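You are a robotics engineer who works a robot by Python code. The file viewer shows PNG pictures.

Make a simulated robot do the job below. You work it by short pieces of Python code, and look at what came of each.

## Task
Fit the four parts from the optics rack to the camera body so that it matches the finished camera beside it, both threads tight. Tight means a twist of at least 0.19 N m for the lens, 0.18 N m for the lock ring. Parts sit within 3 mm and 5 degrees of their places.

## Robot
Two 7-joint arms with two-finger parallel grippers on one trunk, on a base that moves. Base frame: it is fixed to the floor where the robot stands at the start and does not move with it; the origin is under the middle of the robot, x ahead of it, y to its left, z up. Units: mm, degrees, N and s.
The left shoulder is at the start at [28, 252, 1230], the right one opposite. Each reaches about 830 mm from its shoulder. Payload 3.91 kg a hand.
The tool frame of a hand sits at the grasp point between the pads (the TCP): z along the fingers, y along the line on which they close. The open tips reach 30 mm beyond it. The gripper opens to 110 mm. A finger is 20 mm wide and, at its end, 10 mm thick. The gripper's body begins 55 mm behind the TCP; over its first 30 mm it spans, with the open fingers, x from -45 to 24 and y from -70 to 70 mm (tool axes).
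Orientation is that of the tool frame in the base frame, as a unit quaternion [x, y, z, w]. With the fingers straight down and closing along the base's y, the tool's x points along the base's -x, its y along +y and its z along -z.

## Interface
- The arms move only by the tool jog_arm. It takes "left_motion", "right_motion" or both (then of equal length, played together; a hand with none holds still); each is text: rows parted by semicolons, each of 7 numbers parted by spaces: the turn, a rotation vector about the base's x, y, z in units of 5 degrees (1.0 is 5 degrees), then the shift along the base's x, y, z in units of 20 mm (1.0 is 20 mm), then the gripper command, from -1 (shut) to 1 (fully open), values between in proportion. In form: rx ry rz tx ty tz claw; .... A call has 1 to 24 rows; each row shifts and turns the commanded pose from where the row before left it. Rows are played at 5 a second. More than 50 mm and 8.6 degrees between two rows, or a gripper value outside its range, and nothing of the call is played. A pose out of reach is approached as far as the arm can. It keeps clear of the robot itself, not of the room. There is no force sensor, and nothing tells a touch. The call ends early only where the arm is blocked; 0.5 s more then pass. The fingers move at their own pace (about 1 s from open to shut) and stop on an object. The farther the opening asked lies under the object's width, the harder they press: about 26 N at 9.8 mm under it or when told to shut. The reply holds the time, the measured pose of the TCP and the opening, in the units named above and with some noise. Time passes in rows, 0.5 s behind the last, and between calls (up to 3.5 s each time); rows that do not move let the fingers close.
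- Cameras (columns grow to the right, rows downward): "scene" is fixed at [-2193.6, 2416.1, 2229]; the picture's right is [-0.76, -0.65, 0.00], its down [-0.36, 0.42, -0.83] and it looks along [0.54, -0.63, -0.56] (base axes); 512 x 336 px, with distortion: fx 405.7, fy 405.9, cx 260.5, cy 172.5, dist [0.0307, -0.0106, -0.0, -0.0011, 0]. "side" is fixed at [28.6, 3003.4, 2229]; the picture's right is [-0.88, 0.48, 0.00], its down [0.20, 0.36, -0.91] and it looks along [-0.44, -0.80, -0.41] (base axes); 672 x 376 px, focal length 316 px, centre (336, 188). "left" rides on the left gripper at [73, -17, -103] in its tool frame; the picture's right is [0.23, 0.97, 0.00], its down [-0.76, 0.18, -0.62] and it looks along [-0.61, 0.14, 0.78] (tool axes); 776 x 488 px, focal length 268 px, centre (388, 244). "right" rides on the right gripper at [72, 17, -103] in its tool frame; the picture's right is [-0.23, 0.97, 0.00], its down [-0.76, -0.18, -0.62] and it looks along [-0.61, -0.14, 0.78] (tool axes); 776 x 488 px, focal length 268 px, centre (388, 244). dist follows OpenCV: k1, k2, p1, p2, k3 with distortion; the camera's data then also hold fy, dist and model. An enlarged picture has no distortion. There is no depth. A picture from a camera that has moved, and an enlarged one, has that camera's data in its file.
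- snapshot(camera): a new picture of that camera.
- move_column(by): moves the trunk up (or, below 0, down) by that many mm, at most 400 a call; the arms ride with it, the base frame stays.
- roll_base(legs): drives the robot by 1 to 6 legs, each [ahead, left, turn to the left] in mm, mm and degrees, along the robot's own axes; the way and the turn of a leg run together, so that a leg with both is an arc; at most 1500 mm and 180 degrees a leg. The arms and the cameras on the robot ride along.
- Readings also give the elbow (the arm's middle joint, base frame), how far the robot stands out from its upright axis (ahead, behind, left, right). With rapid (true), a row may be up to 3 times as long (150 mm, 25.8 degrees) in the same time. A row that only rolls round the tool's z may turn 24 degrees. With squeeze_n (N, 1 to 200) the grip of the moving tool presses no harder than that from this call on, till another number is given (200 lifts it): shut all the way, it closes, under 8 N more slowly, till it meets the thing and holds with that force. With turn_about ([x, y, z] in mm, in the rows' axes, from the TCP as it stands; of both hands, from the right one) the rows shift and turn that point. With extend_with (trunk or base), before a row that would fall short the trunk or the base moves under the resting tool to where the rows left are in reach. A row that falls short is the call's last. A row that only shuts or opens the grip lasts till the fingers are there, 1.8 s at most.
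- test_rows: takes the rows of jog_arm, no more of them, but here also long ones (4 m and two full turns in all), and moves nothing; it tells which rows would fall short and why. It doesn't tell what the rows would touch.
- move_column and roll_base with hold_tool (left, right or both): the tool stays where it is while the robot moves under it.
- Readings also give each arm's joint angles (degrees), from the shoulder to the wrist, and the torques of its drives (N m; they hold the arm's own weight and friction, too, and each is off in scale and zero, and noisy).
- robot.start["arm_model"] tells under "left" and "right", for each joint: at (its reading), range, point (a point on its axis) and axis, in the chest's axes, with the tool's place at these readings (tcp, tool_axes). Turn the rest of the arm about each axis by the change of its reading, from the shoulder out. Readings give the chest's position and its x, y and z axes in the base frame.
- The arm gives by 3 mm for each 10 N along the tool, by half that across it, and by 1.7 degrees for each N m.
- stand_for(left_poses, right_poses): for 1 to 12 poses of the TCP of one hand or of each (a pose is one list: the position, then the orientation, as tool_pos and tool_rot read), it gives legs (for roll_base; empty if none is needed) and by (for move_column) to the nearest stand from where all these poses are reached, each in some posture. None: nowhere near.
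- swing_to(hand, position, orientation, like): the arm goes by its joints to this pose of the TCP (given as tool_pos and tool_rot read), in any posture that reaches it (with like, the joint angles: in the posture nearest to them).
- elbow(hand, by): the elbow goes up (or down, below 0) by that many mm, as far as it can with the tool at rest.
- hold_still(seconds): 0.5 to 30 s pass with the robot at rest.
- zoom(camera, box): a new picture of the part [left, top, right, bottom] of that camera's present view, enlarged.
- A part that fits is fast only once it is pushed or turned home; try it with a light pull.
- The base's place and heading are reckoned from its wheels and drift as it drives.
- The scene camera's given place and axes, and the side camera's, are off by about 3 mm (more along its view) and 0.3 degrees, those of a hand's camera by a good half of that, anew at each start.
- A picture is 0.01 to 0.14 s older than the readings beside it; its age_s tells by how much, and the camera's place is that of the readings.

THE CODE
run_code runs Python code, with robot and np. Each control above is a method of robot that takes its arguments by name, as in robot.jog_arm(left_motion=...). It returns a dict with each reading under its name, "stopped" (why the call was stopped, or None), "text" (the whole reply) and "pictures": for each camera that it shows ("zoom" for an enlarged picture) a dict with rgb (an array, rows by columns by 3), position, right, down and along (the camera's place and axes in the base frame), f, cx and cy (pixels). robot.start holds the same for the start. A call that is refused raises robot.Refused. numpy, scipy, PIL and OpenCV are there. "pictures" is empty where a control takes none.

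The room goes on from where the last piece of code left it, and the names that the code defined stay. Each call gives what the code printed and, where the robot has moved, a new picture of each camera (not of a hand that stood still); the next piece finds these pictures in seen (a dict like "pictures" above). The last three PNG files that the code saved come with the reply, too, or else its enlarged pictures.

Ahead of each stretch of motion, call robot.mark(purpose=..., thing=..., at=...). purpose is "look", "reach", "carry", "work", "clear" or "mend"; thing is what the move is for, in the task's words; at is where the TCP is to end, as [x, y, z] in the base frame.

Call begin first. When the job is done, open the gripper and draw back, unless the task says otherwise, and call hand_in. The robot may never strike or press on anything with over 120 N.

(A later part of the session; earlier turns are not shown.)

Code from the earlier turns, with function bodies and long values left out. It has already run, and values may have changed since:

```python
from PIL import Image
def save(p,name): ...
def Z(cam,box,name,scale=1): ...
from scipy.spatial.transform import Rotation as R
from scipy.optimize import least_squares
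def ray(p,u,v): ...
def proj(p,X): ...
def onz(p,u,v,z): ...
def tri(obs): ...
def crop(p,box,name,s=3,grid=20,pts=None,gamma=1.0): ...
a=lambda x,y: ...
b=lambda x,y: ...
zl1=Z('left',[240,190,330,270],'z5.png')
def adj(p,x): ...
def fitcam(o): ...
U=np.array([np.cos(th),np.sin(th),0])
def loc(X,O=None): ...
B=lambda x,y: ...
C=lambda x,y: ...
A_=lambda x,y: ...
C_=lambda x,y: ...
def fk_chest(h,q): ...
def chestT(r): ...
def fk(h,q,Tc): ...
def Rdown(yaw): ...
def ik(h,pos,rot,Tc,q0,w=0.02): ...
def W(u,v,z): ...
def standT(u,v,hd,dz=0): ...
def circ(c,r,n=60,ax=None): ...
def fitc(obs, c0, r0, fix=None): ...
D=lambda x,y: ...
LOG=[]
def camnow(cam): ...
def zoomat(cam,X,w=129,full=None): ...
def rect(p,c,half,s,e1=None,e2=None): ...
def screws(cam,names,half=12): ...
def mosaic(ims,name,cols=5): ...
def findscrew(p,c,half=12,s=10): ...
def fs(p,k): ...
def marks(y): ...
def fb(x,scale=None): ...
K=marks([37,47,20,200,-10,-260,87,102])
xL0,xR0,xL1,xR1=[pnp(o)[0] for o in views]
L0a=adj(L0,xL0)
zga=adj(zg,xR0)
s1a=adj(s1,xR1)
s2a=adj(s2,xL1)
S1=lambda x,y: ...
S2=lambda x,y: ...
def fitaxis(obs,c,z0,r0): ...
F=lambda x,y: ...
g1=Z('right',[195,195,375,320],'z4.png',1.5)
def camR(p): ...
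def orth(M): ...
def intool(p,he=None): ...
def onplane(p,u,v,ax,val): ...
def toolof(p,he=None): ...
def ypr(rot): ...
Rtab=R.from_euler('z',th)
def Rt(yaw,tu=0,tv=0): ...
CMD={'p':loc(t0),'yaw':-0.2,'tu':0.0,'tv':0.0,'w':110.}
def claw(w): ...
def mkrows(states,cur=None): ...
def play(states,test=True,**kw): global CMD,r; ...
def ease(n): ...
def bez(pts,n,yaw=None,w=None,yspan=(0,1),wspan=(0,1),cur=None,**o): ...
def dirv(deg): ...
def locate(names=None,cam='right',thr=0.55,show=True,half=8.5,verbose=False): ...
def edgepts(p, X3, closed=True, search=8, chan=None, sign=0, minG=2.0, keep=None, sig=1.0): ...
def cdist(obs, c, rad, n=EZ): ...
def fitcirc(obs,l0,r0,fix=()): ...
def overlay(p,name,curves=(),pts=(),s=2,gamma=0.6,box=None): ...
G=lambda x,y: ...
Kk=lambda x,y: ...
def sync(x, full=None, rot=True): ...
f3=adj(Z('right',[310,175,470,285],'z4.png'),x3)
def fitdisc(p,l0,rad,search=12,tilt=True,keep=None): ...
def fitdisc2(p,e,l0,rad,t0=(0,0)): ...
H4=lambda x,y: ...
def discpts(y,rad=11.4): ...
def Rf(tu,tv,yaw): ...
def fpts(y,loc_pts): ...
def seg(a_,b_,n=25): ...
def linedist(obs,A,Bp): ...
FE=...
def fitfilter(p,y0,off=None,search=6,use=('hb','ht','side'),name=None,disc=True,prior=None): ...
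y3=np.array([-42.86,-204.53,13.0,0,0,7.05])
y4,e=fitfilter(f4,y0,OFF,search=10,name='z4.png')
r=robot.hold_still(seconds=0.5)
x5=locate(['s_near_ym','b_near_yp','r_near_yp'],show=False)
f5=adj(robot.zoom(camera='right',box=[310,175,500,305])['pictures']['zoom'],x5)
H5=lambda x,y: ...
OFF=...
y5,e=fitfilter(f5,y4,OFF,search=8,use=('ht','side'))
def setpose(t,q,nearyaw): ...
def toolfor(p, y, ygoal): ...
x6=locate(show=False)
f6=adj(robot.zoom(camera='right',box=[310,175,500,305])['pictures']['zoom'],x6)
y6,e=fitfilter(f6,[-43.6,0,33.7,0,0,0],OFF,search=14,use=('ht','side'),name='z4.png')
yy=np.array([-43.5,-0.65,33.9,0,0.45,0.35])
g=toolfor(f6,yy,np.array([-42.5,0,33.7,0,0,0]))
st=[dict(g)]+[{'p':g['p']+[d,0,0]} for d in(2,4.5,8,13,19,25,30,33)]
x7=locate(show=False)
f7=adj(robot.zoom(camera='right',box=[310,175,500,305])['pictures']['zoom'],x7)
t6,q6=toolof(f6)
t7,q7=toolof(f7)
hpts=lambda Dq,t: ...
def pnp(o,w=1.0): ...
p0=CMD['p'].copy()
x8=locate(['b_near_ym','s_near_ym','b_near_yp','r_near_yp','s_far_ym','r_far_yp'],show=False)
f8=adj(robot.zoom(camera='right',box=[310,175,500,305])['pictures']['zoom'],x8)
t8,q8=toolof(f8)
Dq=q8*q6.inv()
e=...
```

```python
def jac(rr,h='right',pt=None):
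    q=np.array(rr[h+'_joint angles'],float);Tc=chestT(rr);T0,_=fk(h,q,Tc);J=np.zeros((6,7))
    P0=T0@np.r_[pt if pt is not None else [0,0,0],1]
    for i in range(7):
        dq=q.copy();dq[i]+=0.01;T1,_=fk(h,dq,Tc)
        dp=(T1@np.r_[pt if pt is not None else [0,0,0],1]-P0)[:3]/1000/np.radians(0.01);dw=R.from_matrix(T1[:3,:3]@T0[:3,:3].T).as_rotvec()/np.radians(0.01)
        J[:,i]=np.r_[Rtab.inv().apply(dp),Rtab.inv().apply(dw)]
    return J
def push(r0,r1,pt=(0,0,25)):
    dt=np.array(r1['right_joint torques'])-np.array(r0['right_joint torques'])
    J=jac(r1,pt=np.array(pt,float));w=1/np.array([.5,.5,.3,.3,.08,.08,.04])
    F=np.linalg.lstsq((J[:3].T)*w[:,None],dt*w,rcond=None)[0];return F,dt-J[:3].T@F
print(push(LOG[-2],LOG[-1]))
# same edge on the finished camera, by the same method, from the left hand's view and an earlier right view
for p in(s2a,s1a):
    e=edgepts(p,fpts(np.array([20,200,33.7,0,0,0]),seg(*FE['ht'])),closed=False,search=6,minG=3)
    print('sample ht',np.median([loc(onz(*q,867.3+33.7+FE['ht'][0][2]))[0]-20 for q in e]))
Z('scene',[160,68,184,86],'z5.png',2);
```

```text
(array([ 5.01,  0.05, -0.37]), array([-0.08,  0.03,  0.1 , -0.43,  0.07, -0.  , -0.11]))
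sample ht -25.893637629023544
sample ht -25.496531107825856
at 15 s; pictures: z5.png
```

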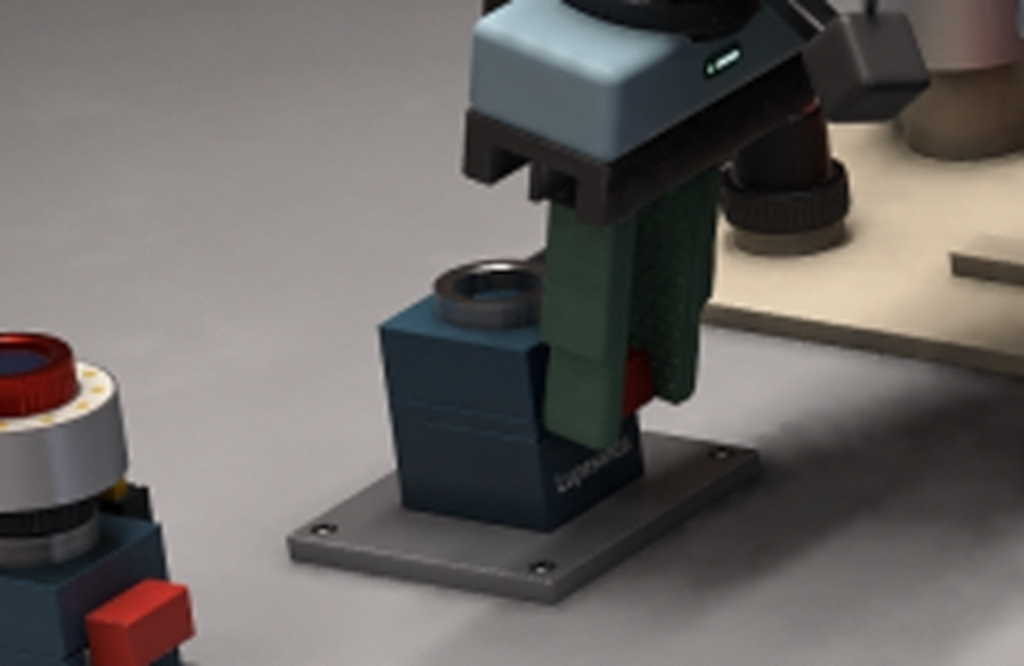

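```python
rfree=LOG[-2]
def checkfilter():
    x=locate(['b_near_ym','s_near_ym','b_near_yp','r_near_yp','s_far_ym','r_far_yp'],show=False)
    p=adj(robot.zoom(camera='right',box=[310,175,500,305])['pictures']['zoom'],x)
    e=edgepts(p,fpts(np.array([0,0,33.7,0,0,0]),seg(*FE['ht'])),closed=False,search=14,minG=3)
    print('handle front',np.median([loc(onz(*q,867.3+33.7+FE['ht'][0][2]))[0] for q in e]),'force',push(rfree,r)[0]);return x
p0=CMD['p'].copy()
play([{'p':p0+[d,0,0]} for d in(1,2)]);checkfilter()
play([{'p':p0+[d,0,0]} for d in(0,-2,-3.4)]);x9=checkfilter()
```

```text
stopped None t 15.5 read [-42.26  -1.26  58.8 ] [  0.   -12.21   0.04] w 28.5 cmd [-38.8   -0.12  58.01] -0.07
  q [110.6, 10.3, -118.0, 99.0, -101.6, 62.5, -87.2] tq [21.69, 2.33, 6.97, -3.38, -1.91, -0.26, -0.09]
6 ['b_near_ym', 's_near_ym', 'b_near_yp', 'r_near_yp', 's_far_ym', 'r_far_yp'] res 0.07 corr [ 0.12  0.14 -0.04] [ 0.62 -0.49 -0.18]
  tool [-42.59  -0.38  58.07] [  0.2  -12.18  -0.04]  minus cmd [-3.79 -0.26  0.06] [0.07 0.25 0.03]
handle front -25.342636243983605 force [ 9.2   0.78 -0.71]
stopped None t 16.2 read [-44.09  -1.74  59.  ] [  0.04 -12.79   0.17] w 28.5 cmd [-44.2   -0.12  58.01] -0.07
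  q [110.8, 10.4, -118.1, 99.8, -102.6, 62.6, -86.2] tq [18.89, 1.47, 6.59, 0.24, -0.15, -0.16, -0.03]
6 ['b_near_ym', 's_near_ym', 'b_near_yp', 'r_near_yp', 's_far_ym', 'r_far_yp'] res 0.09 corr [ 0.03  0.08 -0.  ] [ 0.48  0.25 -1.52]
  tool [-43.41  -0.42  57.93] [  0.07 -12.76   0.08]  minus cmd [ 0.8  -0.29 -0.08] [-0.06 -0.32  0.15]
handle front -25.960673421479473 force [-0.22 -0.31  0.18]
at 16 s; pictures: scene, side, 165_zoom.png, 166_zoom.png, 167_zoom.png
```

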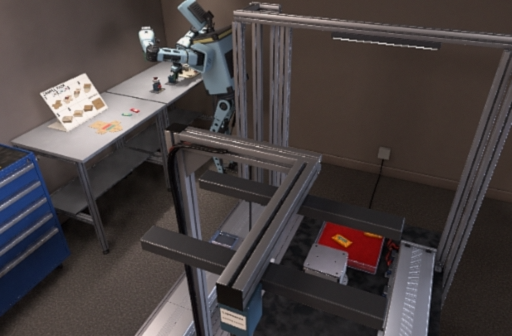

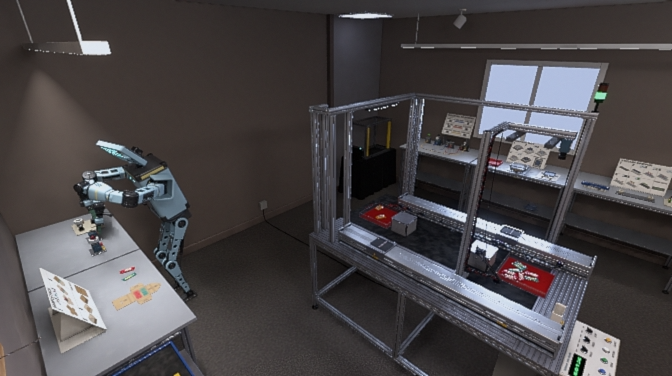

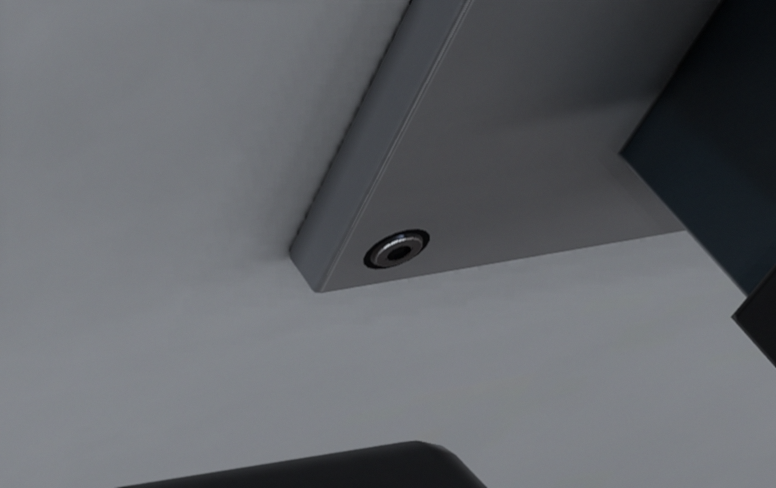

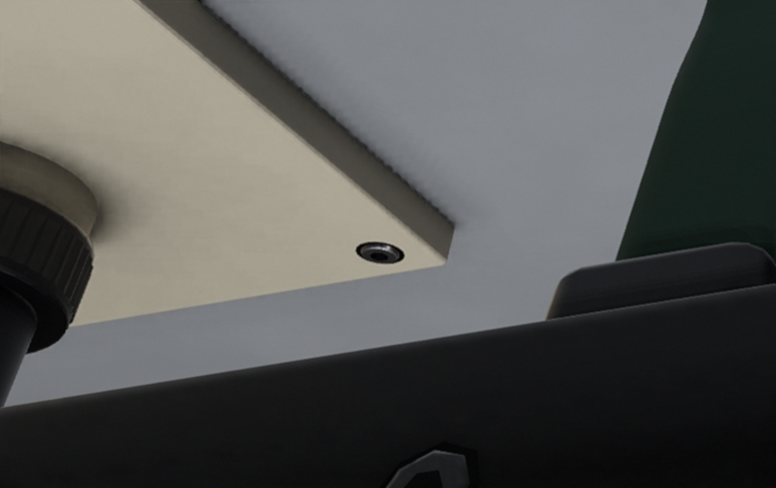

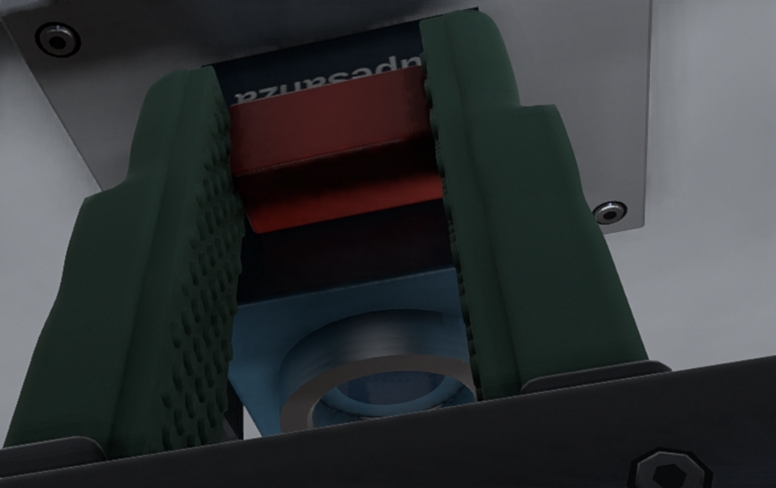

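```python
play([{'p':CMD['p']+[-1.5,0,0]}]);x9=checkfilter();Image.fromarray(np.zeros((8,8,3),np.uint8)).save('dummy.png')
```

```text
stopped None t 16.8 read [-46.21  -0.14  59.3 ] [ -0.05 -12.66   0.18] w 28.5 cmd [-45.7   -0.12  58.01] -0.07
  q [110.8, 10.3, -118.1, 100.1, -102.7, 62.7, -85.8] tq [18.6, 0.46, 6.82, 0.12, -0.14, -0.14, 0.0]
6 ['b_near_ym', 's_near_ym', 'b_near_yp', 'r_near_yp', 's_far_ym', 'r_far_yp'] res 0.09 corr [ 0.08  0.06 -0.07] [ 0.97  1.36 -0.92]
  tool [-45.48   0.01  57.93] [  0.06 -12.75   0.08]  minus cmd [ 0.22  0.13 -0.08] [-0.07 -0.32  0.15]
handle front -28.014290759499463 force [-0.37 -0.17  0.35]
at 17 s; pictures: scene, side, dummy.png
```

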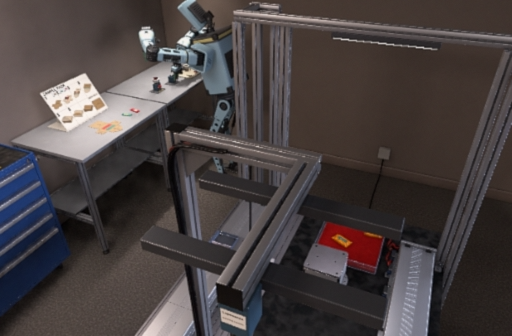

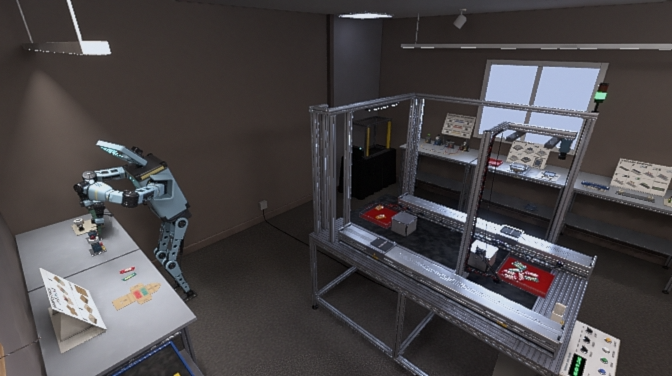

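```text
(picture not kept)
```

```python
p0=CMD['p'].copy();p0[0]=0
play([{'p':p0+[d,0,0]} for d in(-42.5,-39.5,-37,-35)]);x9=checkfilter()
f9=adj(robot.zoom(camera='right',box=[310,175,500,305])['pictures']['zoom'],x9)
overlay(f9,'z4.png',[fpts(np.array([0,0,33.7,0,0,0]),seg(*FE[k])) for k in('hb','ht')])
```

```text
stopped None t 17.9 read [-43.09  -2.26  58.6 ] [  0.05 -11.99   0.15] w 28.5 cmd [-35.    -0.12  58.01] -0.07
  q [110.5, 10.3, -117.8, 98.6, -101.2, 62.7, -87.7] tq [22.61, 2.96, 7.9, -6.56, -3.04, -0.47, -0.14]
   drop r_far_yp 0.65
5 ['b_near_ym', 's_near_ym', 'b_near_yp', 's_far_ym', 'r_far_yp'] res 0.08 corr [ 0.08 -0.01 -0.09] [-0.41  1.55 -1.99]
  tool [-42.48  -0.35  58.13] [  0.03 -12.08   0.01]  minus cmd [-7.48 -0.23  0.13] [-0.1   0.35  0.08]
handle front -25.241385898858482 force [15.72  2.16 -1.52]
at 18 s; pictures: scene, right, side, z4.png
```

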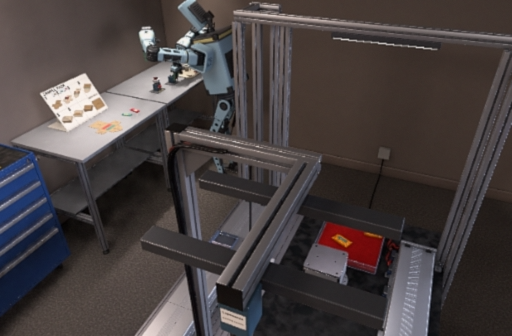

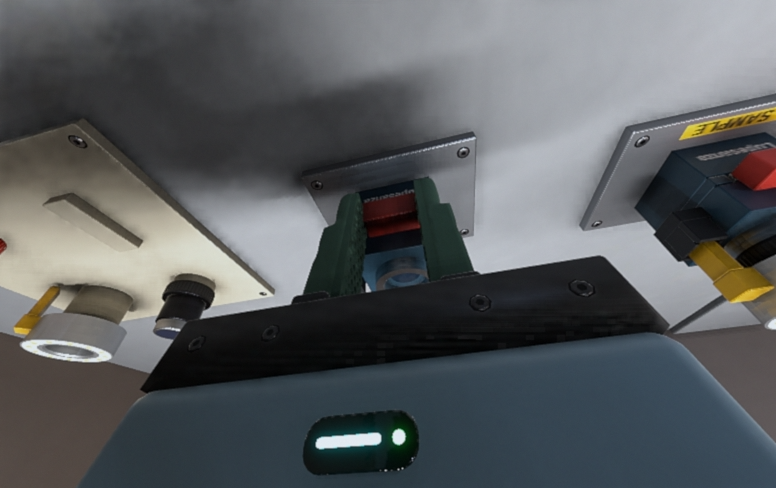

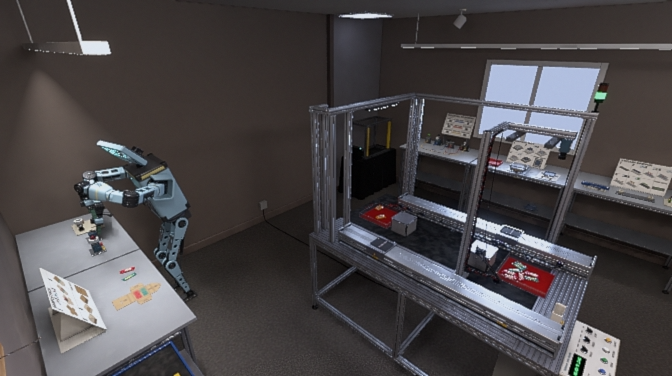

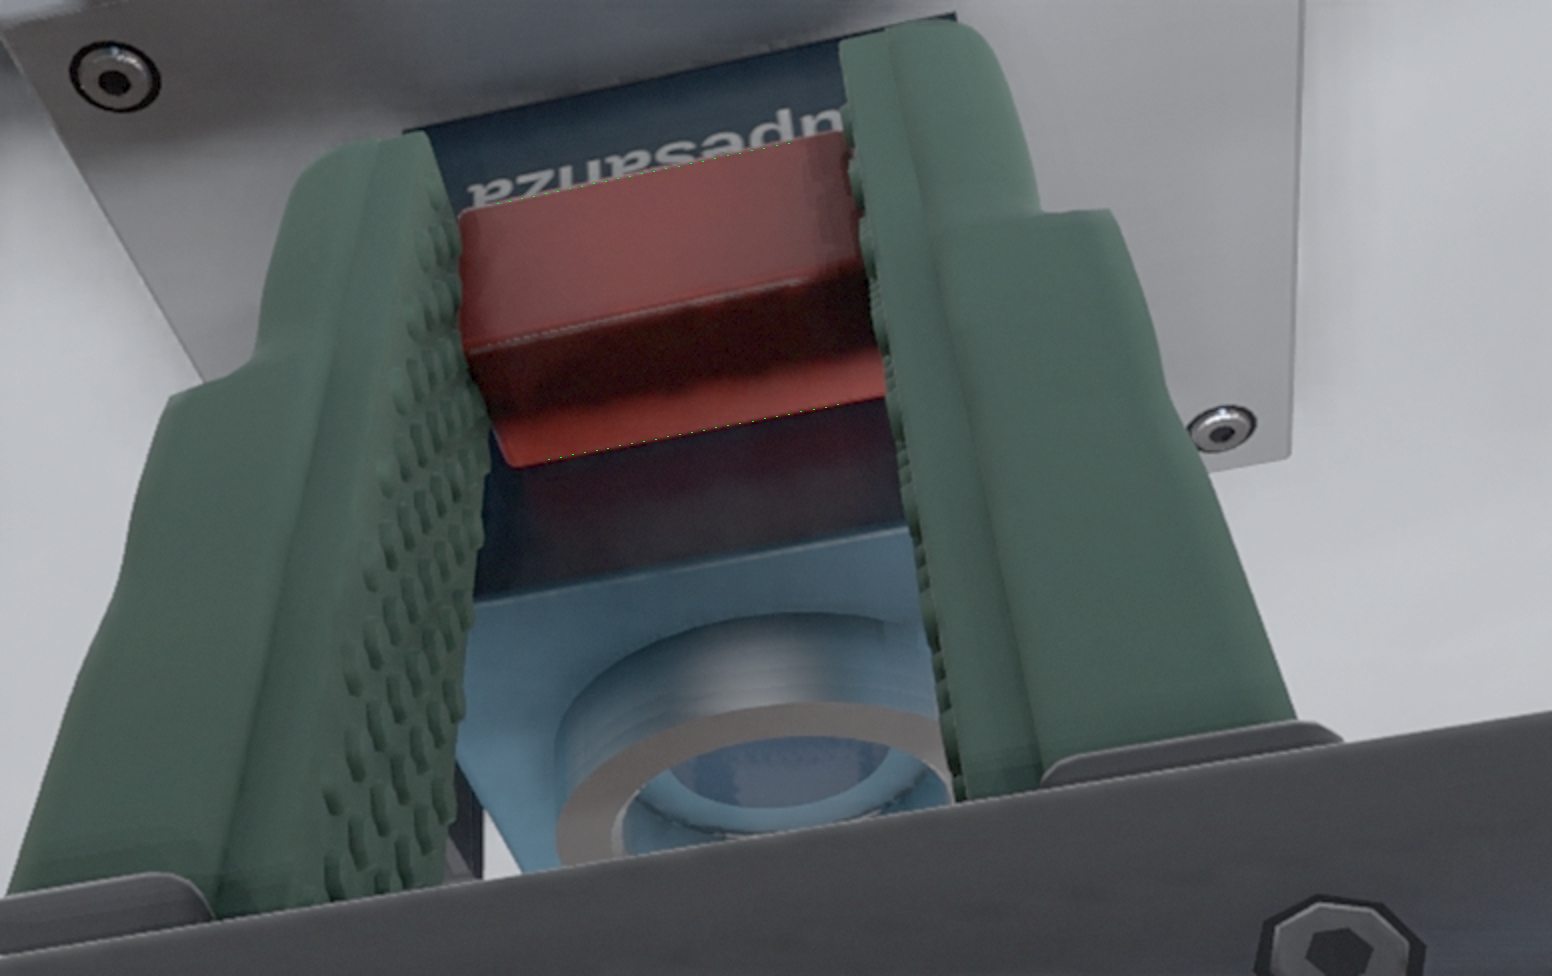

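```python
le9=adj(robot.zoom(camera='right',box=[115,262,244,343])['pictures']['zoom'],x9)
li9=adj(robot.zoom(camera='right',box=[0,275,155,372])['pictures']['zoom'],x9)
crop(le9,(0,0,776,488),'z4.png',2,gamma=0.5,grid=50);crop(li9,(0,0,776,488),'z5.png',2,gamma=0.6,grid=50)
g1a=adj(g1,xR1);zl1a=adj(zl1,xL0)
crop(g1a,(580,10,740,190),'z6.png',6,gamma=0.5,grid=20)
```

```text
at 18 s; pictures: z4.png, z5.png, z6.png
```

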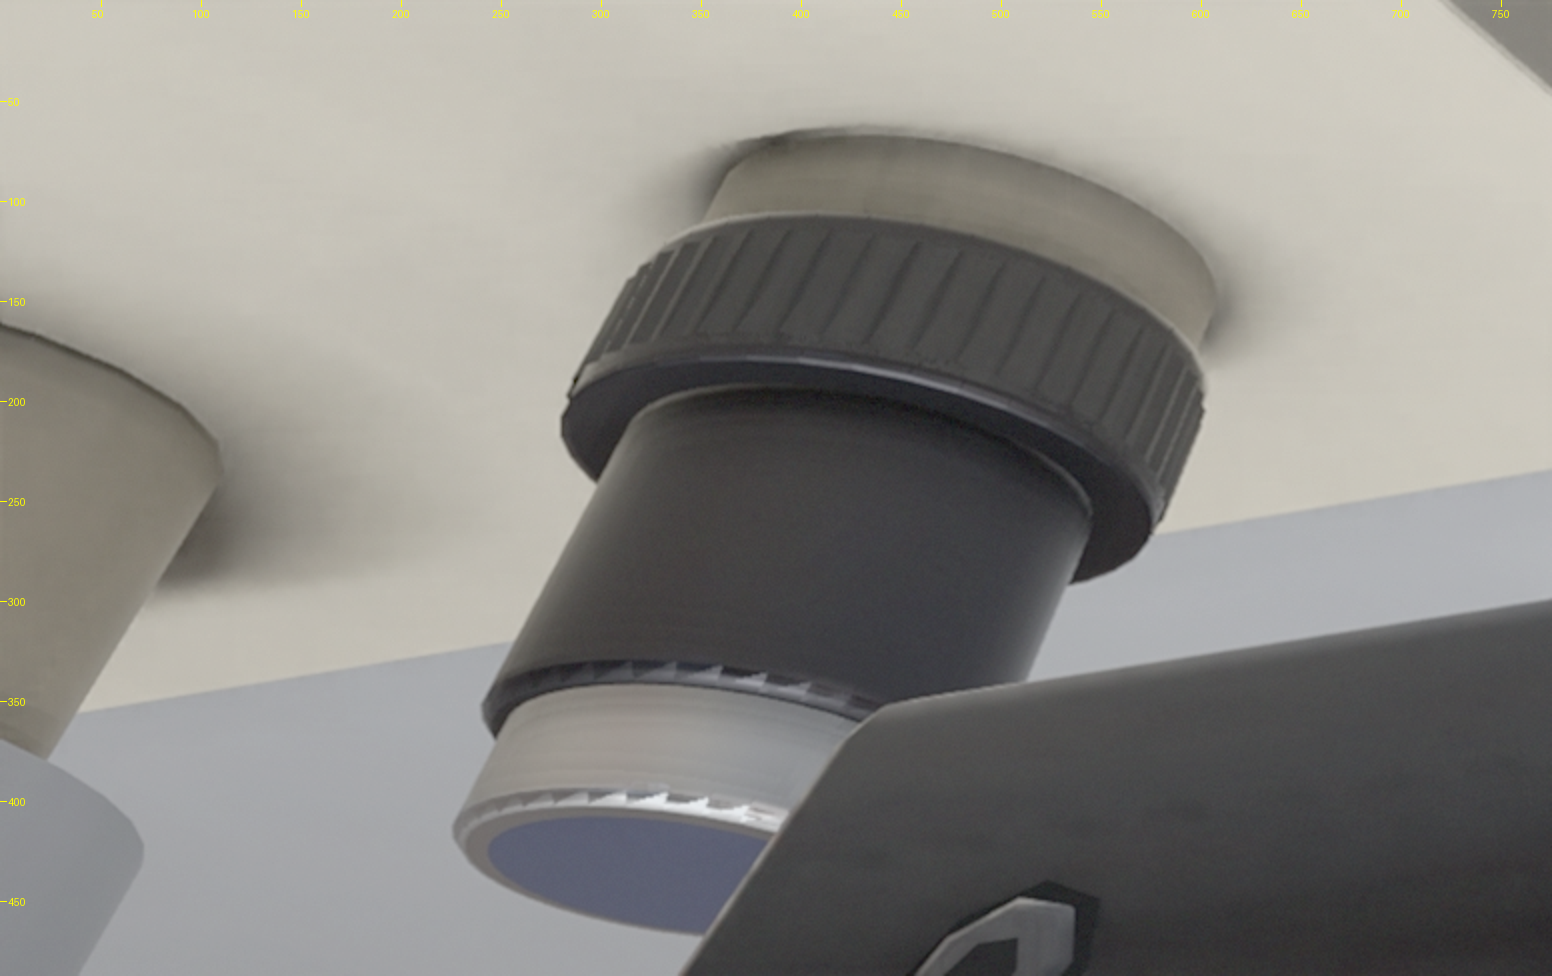

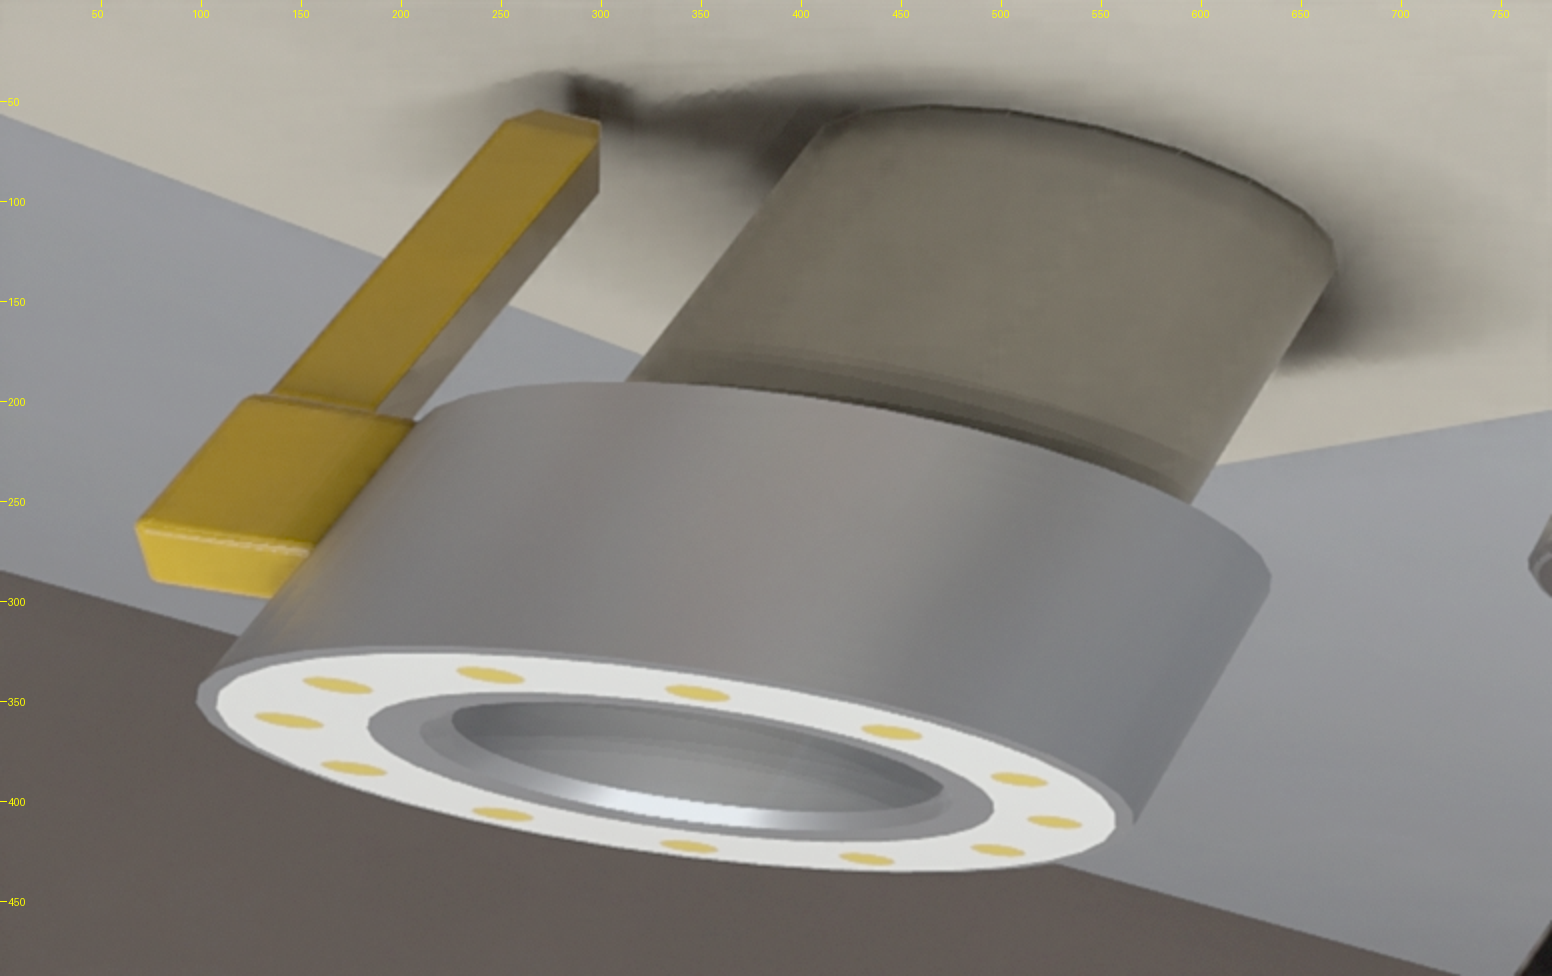

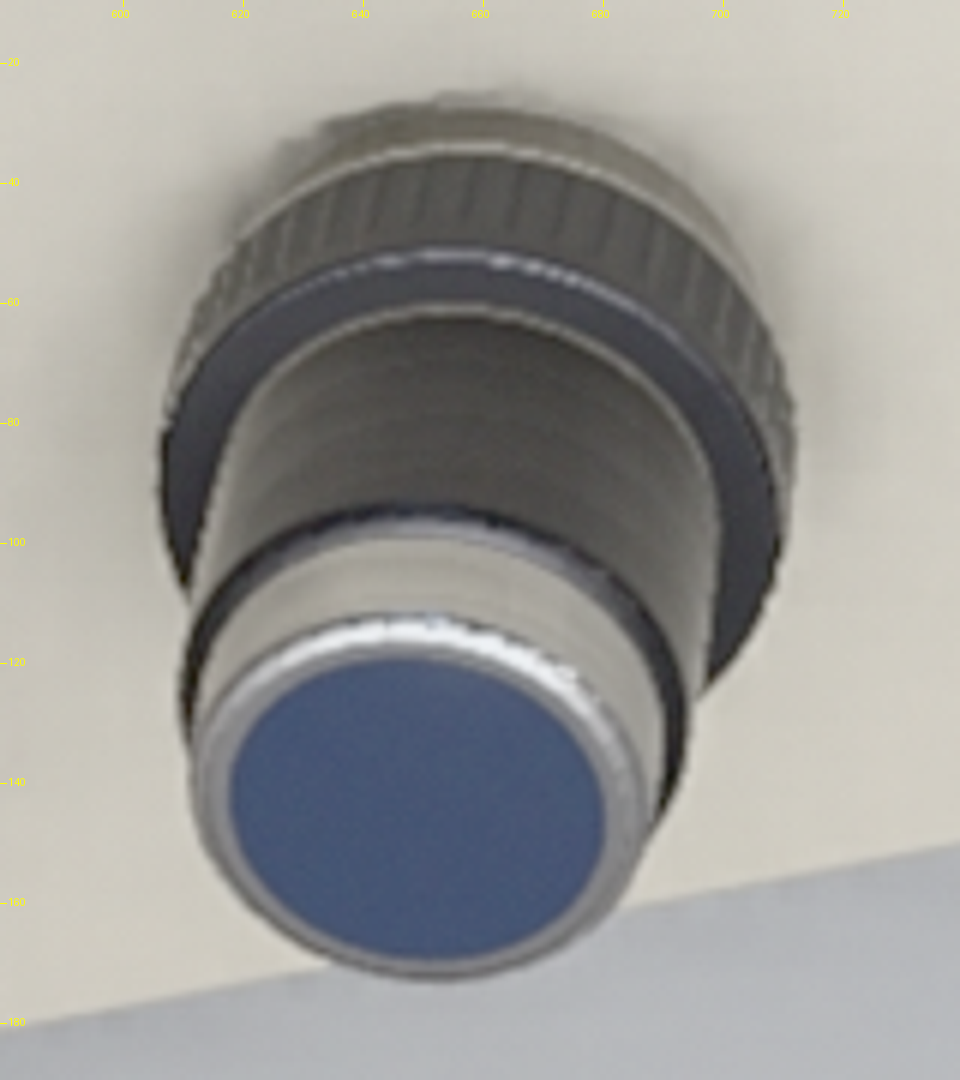

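```python
E9=lambda x,y:(le9,x/2,y/2);G1=lambda x,y:(g1a,580+x/6,10+y/6);I9=lambda x,y:(li9,x/2,y/2)
y,_,_=fitcirc([G1(228,800),G1(606,820),G1(415,657),G1(425,960),E9(487,852),E9(620,816),E9(700,932),E9(560,905)],[39,-204,50],10.8);print(y)
e=edgepts(g1a,circ(W(*y[:3]),y[3]),search=2.5)+edgepts(zl1a,circ(W(*y[:3]),y[3]),search=2.5)+edgepts(le9,circ(W(*y[:3]),y[3]),search=3,keep=lambda i,q:q[0]<350)
LE,err,n=fitcirc(e,y[:3],y[3]);print('lens glass',LE,err,n)
for nm,o,z0,r0 in [('thread top',[E9(453,835),E9(620,790),E9(520,797),G1(190,795),G1(650,815),G1(410,612),G1(430,982)],49,13),
 ('thread root',[E9(520,708),E9(660,684),E9(800,700),G1(410,535),G1(250,605),G1(600,620)],42,13),
 ('barrel top',[E9(482,712),E9(640,660),E9(820,682),G1(180,680),G1(690,720),G1(430,502)],41,15),
 ('barrel root',[E9(645,412),E9(780,388),E9(950,412),E9(1088,505),G1(450,317),G1(280,385),G1(660,415)],20,15),
 ('knurl top',[E9(561,420),E9(760,345),E9(1000,385),E9(1155,520),E9(1100,577),G1(158,480),G1(782,520),G1(450,248)],20,18.5),
 ('knurl bot',[E9(830,214),E9(700,232),E9(1050,265),E9(1200,385),G1(470,153),G1(300,200),G1(680,225)],8,18.5),
 ('seat bot',[E9(880,135),E9(1050,168),E9(1215,285),E9(770,145),G1(480,108)],0,18)]:
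    print(nm,fitcirc(o,[LE[0],LE[1],z0],r0,fix=(0,1)))
leds=[(337,686),(490,676),(697,693),(891,732),(1019,780),(1054,823),(998,851),(867,859),(689,846),(502,814),(353,768),(289,721)]
def fl(x,obs_):
    return np.concatenate([proj(p,W(*(x[:3]+23.72*dirv(x[3]+30*k))))[0]-[u,v] for (p,u,v),k in obs_])
for sg in(1,-1):
    ob=[(I9(*q),sg*i) for i,q in enumerate(leds)]
    s=least_squares(fl,[34.4,-298,54.7,215.],args=(ob,));print(sg,s.x,np.abs(s.fun).max())
    if np.abs(s.fun).max()<3: LI=s.x;obL=ob
for q in[(906,406),(887,453)]:
    X=loc(onz(g1a,q[0]/2,q[1]/2,867.3+LI[2]))-LI[:3];print('led in other view',np.hypot(X[0],X[1]),np.degrees(np.arctan2(X[1],X[0])))
for nm,o in{'plug top near':[I9(135,523),(g1a,604/2,206/2)],'plug top far':[I9(151,581),(g1a,570/2,254/2)],'plug block bot':[I9(250,395),(g1a,626/2,172/2)],'blade':[I9(505,121),(g1a,680/2,99/2)]}.items():
    X,e=tri(o);d=loc(X)-LI[:3];print(nm,loc(X),np.round(e,2),np.hypot(d[0],d[1]),np.degrees(np.arctan2(d[1],d[0])))
# collar of the body
e=edgepts(L0a,circ(W(0,0,62.6),17.8),search=4)+edgepts(zga,circ(W(0,0,62.6),17.8),search=7)+edgepts(f9,circ(W(0,0,62.6),17.8),search=7,keep=lambda i,q:q[1]<410 and q[0]<460)
print('collar',fitcirc(e,[0,0,62.6],17.8))
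e=edgepts(L0a,circ(W(0,0,62.6),13.6),search=3)+edgepts(zga,circ(W(0,0,62.6),13.6),search=7)+edgepts(f9,circ(W(0,0,62.6),13.6),search=7,keep=lambda i,q:q[1]<400 and q[0]<460)
print('collar mouth',fitcirc(e,[0,0,62.6],13.6))
```

```text
[  39.94 -205.01   50.01   10.75]
lens glass [  39.9  -204.91   50.07   10.73] 0.029 94
thread top (array([  39.9 , -204.91,   49.14,   13.06]), 0.024, 7)
thread root (array([  39.9 , -204.91,   41.37,   12.82]), 0.067, 6)
barrel top (array([  39.9 , -204.91,   40.83,   14.78]), 0.041, 6)
barrel root (array([  39.9 , -204.91,   20.13,   14.79]), 0.558, 7)
knurl top (array([  39.9 , -204.91,   19.94,   18.85]), 0.052, 8)
knurl bot (array([  39.9 , -204.91,    8.32,   18.52]), 0.039, 7)
seat bot (array([  39.9 , -204.91,    0.03,   17.02]), 0.172, 5)
1 [  49.48 -326.97   47.02  242.82] 74.77322786344791
-1 [  35.1  -300.24   54.22  185.02] 0.4214380557679078
led in other view 23.884513638064984 65.30396414277172
led in other view 23.64582599258842 35.653378677240305
plug top near [   0.28 -316.05   43.36] [0.08 0.08] 38.23579169909262 -155.58223979402095
plug top far [   7.79 -326.48   43.8 ] [0.06 0.06] 37.87201947167528 -136.14527174753627
plug block bot [   0.57 -316.42   32.28] [0.03 0.03] 38.129494190664566 -154.90043432860463
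blade [   1.61 -316.48    5.9 ] [0.12 0.12] 37.21532658154795 -154.13747659009667
collar (array([ 0.01, -0.  , 62.81, 17.94]), 0.042, 136)
collar mouth (array([-0.01, -0.  , 62.85, 13.64]), 0.034, 121)
at 18 s; pictures: none, as the robot has not moved
```

```python
robot.mark(purpose='clear',thing='filter slide',at=list(W(-55,0,80)))
p0=CMD['p'].copy();p0[0]=0
play([{'p':p0+[-39,0,0]},{'p':p0+[-42.4,0,0]},{'w':48}])
gL=np.array([39.95,-204.95,39.2])
robot.mark(purpose='reach',thing='lens',at=list(W(*gL)))
st=bez([[-75,0,85],[-80,-70,135],[20,-205,150],gL+[0,0,85],gL+[0,0,26]],13,yaw=15,tu=0,tv=0,w=60,yspan=(0.1,0.8),wspan=(0.2,0.7))
for s_ in st: print(s_['p'],end=' ')
play(st)
x10=locate(show=False)
l10=adj(zoomat('right',W(40,-205,30),w=190),x10)
overlay(l10,'z4.png',[circ(W(*LE[:3]),LE[3],120),circ(W(LE[0],LE[1],8.3),18.5,120)])
```

```text
stopped None t 18.8 read [-42.99  -2.92  58.2 ] [  0.16 -12.69   0.02] w 47.9 cmd [-42.4   -0.12  58.01] -0.07
  q [110.6, 10.6, -117.9, 99.4, -102.3, 62.6, -86.8] tq [18.86, 0.97, 6.68, -0.12, -0.36, -0.32, 0.03]
[-51.87  -3.19  67.9 ] [-58.49 -14.51  81.01] [-59.36 -32.65  94.02] [-55.03 -54.79 105.44] [-46.64 -79.09 114.81] [ -35.13 -104.33  121.86] [ -21.32 -129.48  126.26] [  -5.95 -153.58  127.43] [  10.14 -175.47  124.27] [  25.34 -193.05  114.62] [  35.69 -202.52   97.5 ] [  39.36 -204.78   79.36] [  39.95 -204.95   65.2 ] stopped None t 21.8 read [  41.06 -207.21   67.9 ] [-0.12 -0.11 15.07] w 59.7 cmd [  39.95 -204.95   65.2 ] 15.0
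  q [110.2, 33.2, -117.9, 84.8, -82.6, 66.0, -146.3] tq [20.13, 0.08, 6.89, -0.14, -0.04, -0.24, 0.02]
3 ['b_near_ym', 'b_far_ym', 'r_far_yp'] res 0.43 corr [-0.09 -0.05 -0.23] [-0.45 -0.55 -0.32]
  tool [  40.07 -205.76   65.36] [-0.19 -0.14 14.89]  minus cmd [ 0.12 -0.81  0.16] [-0.19 -0.14 -0.11]
at 22 s; pictures: scene, right, side, z4.png
```

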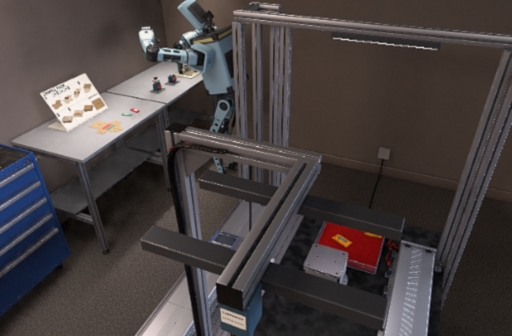

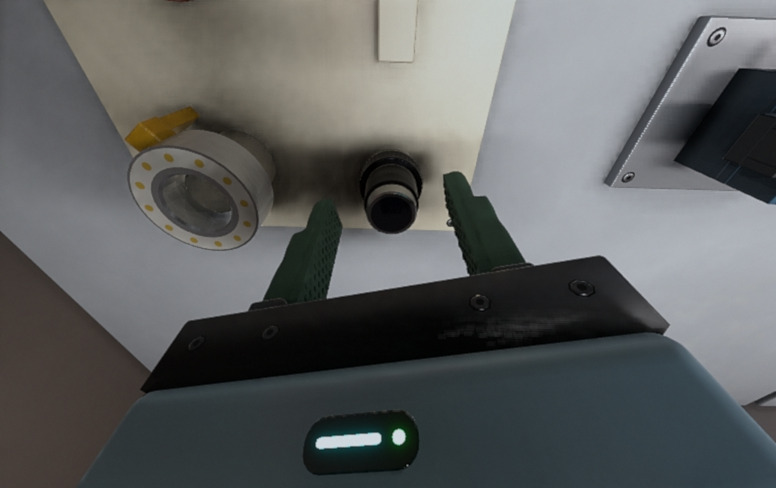

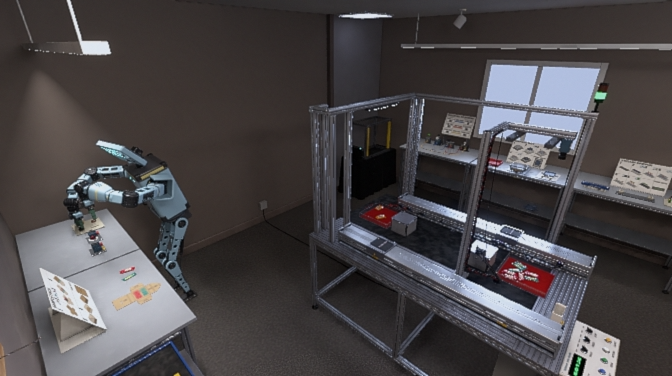

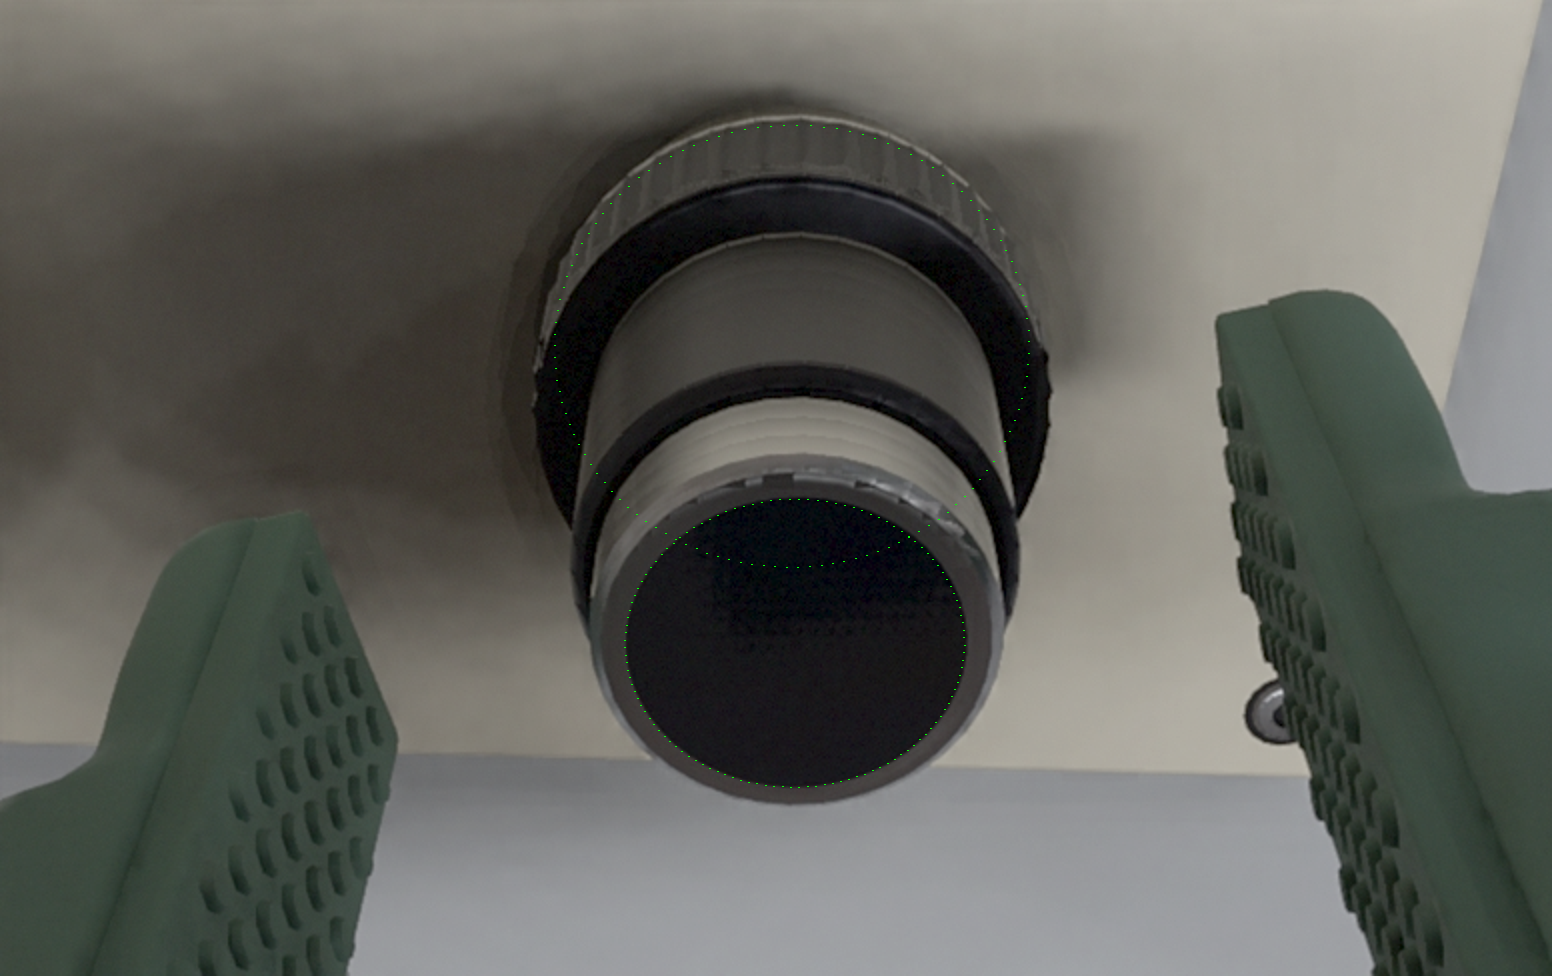

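```python
li10=adj(robot.zoom(camera='right',box=[80,95,330,255])['pictures']['zoom'],x10)
sync(x10,rot=False)
play(bez([gL+[0,0,12],gL],4,w=50)+[{},{'w':0}])
x11=locate(show=False,verbose=True)
l11=adj(robot.zoom(camera='right',box=[295,165,495,295])['pictures']['zoom'],x11)
overlay(l11,'z4.png',[circ(W(*LE[:3]),LE[3],120),circ(W(LE[0],LE[1],8.3),19,120)])
```

```text
CMD {'p': array([  40.07, -205.76,   65.36]), 'yaw': np.float64(15.0), 'tu': np.float64(0.0), 'tv': np.float64(0.0), 'w': np.float64(60.0)}
stopped None t 23.8 read [  40.29 -206.66   40.6 ] [-0.12 -0.46 14.96] w 36.9 cmd [  39.95 -204.95   39.2 ] 15.0
  q [107.3, 32.4, -118.3, 83.5, -84.5, 63.5, -145.9] tq [20.12, 0.34, 6.59, -0.43, 0.05, -0.1, -0.01]
b_far_ym 1.17 [0.83 0.89 0.  ]
r_far_ym 0.02 [ 3.45 -1.35  0.  ]
r_far_yp 0.01 [0.03 3.04 0.  ]
1 ['b_far_ym'] res 0.0 corr [-0.03  0.01  0.01] [-0.37 -0.33 -0.47]
  tool [  39.86 -205.14   39.89] [-0.07 -0.43 15.09]  minus cmd [-0.09 -0.19  0.69] [-0.07 -0.43  0.09]
at 24 s; pictures: scene, right, side, z4.png
```

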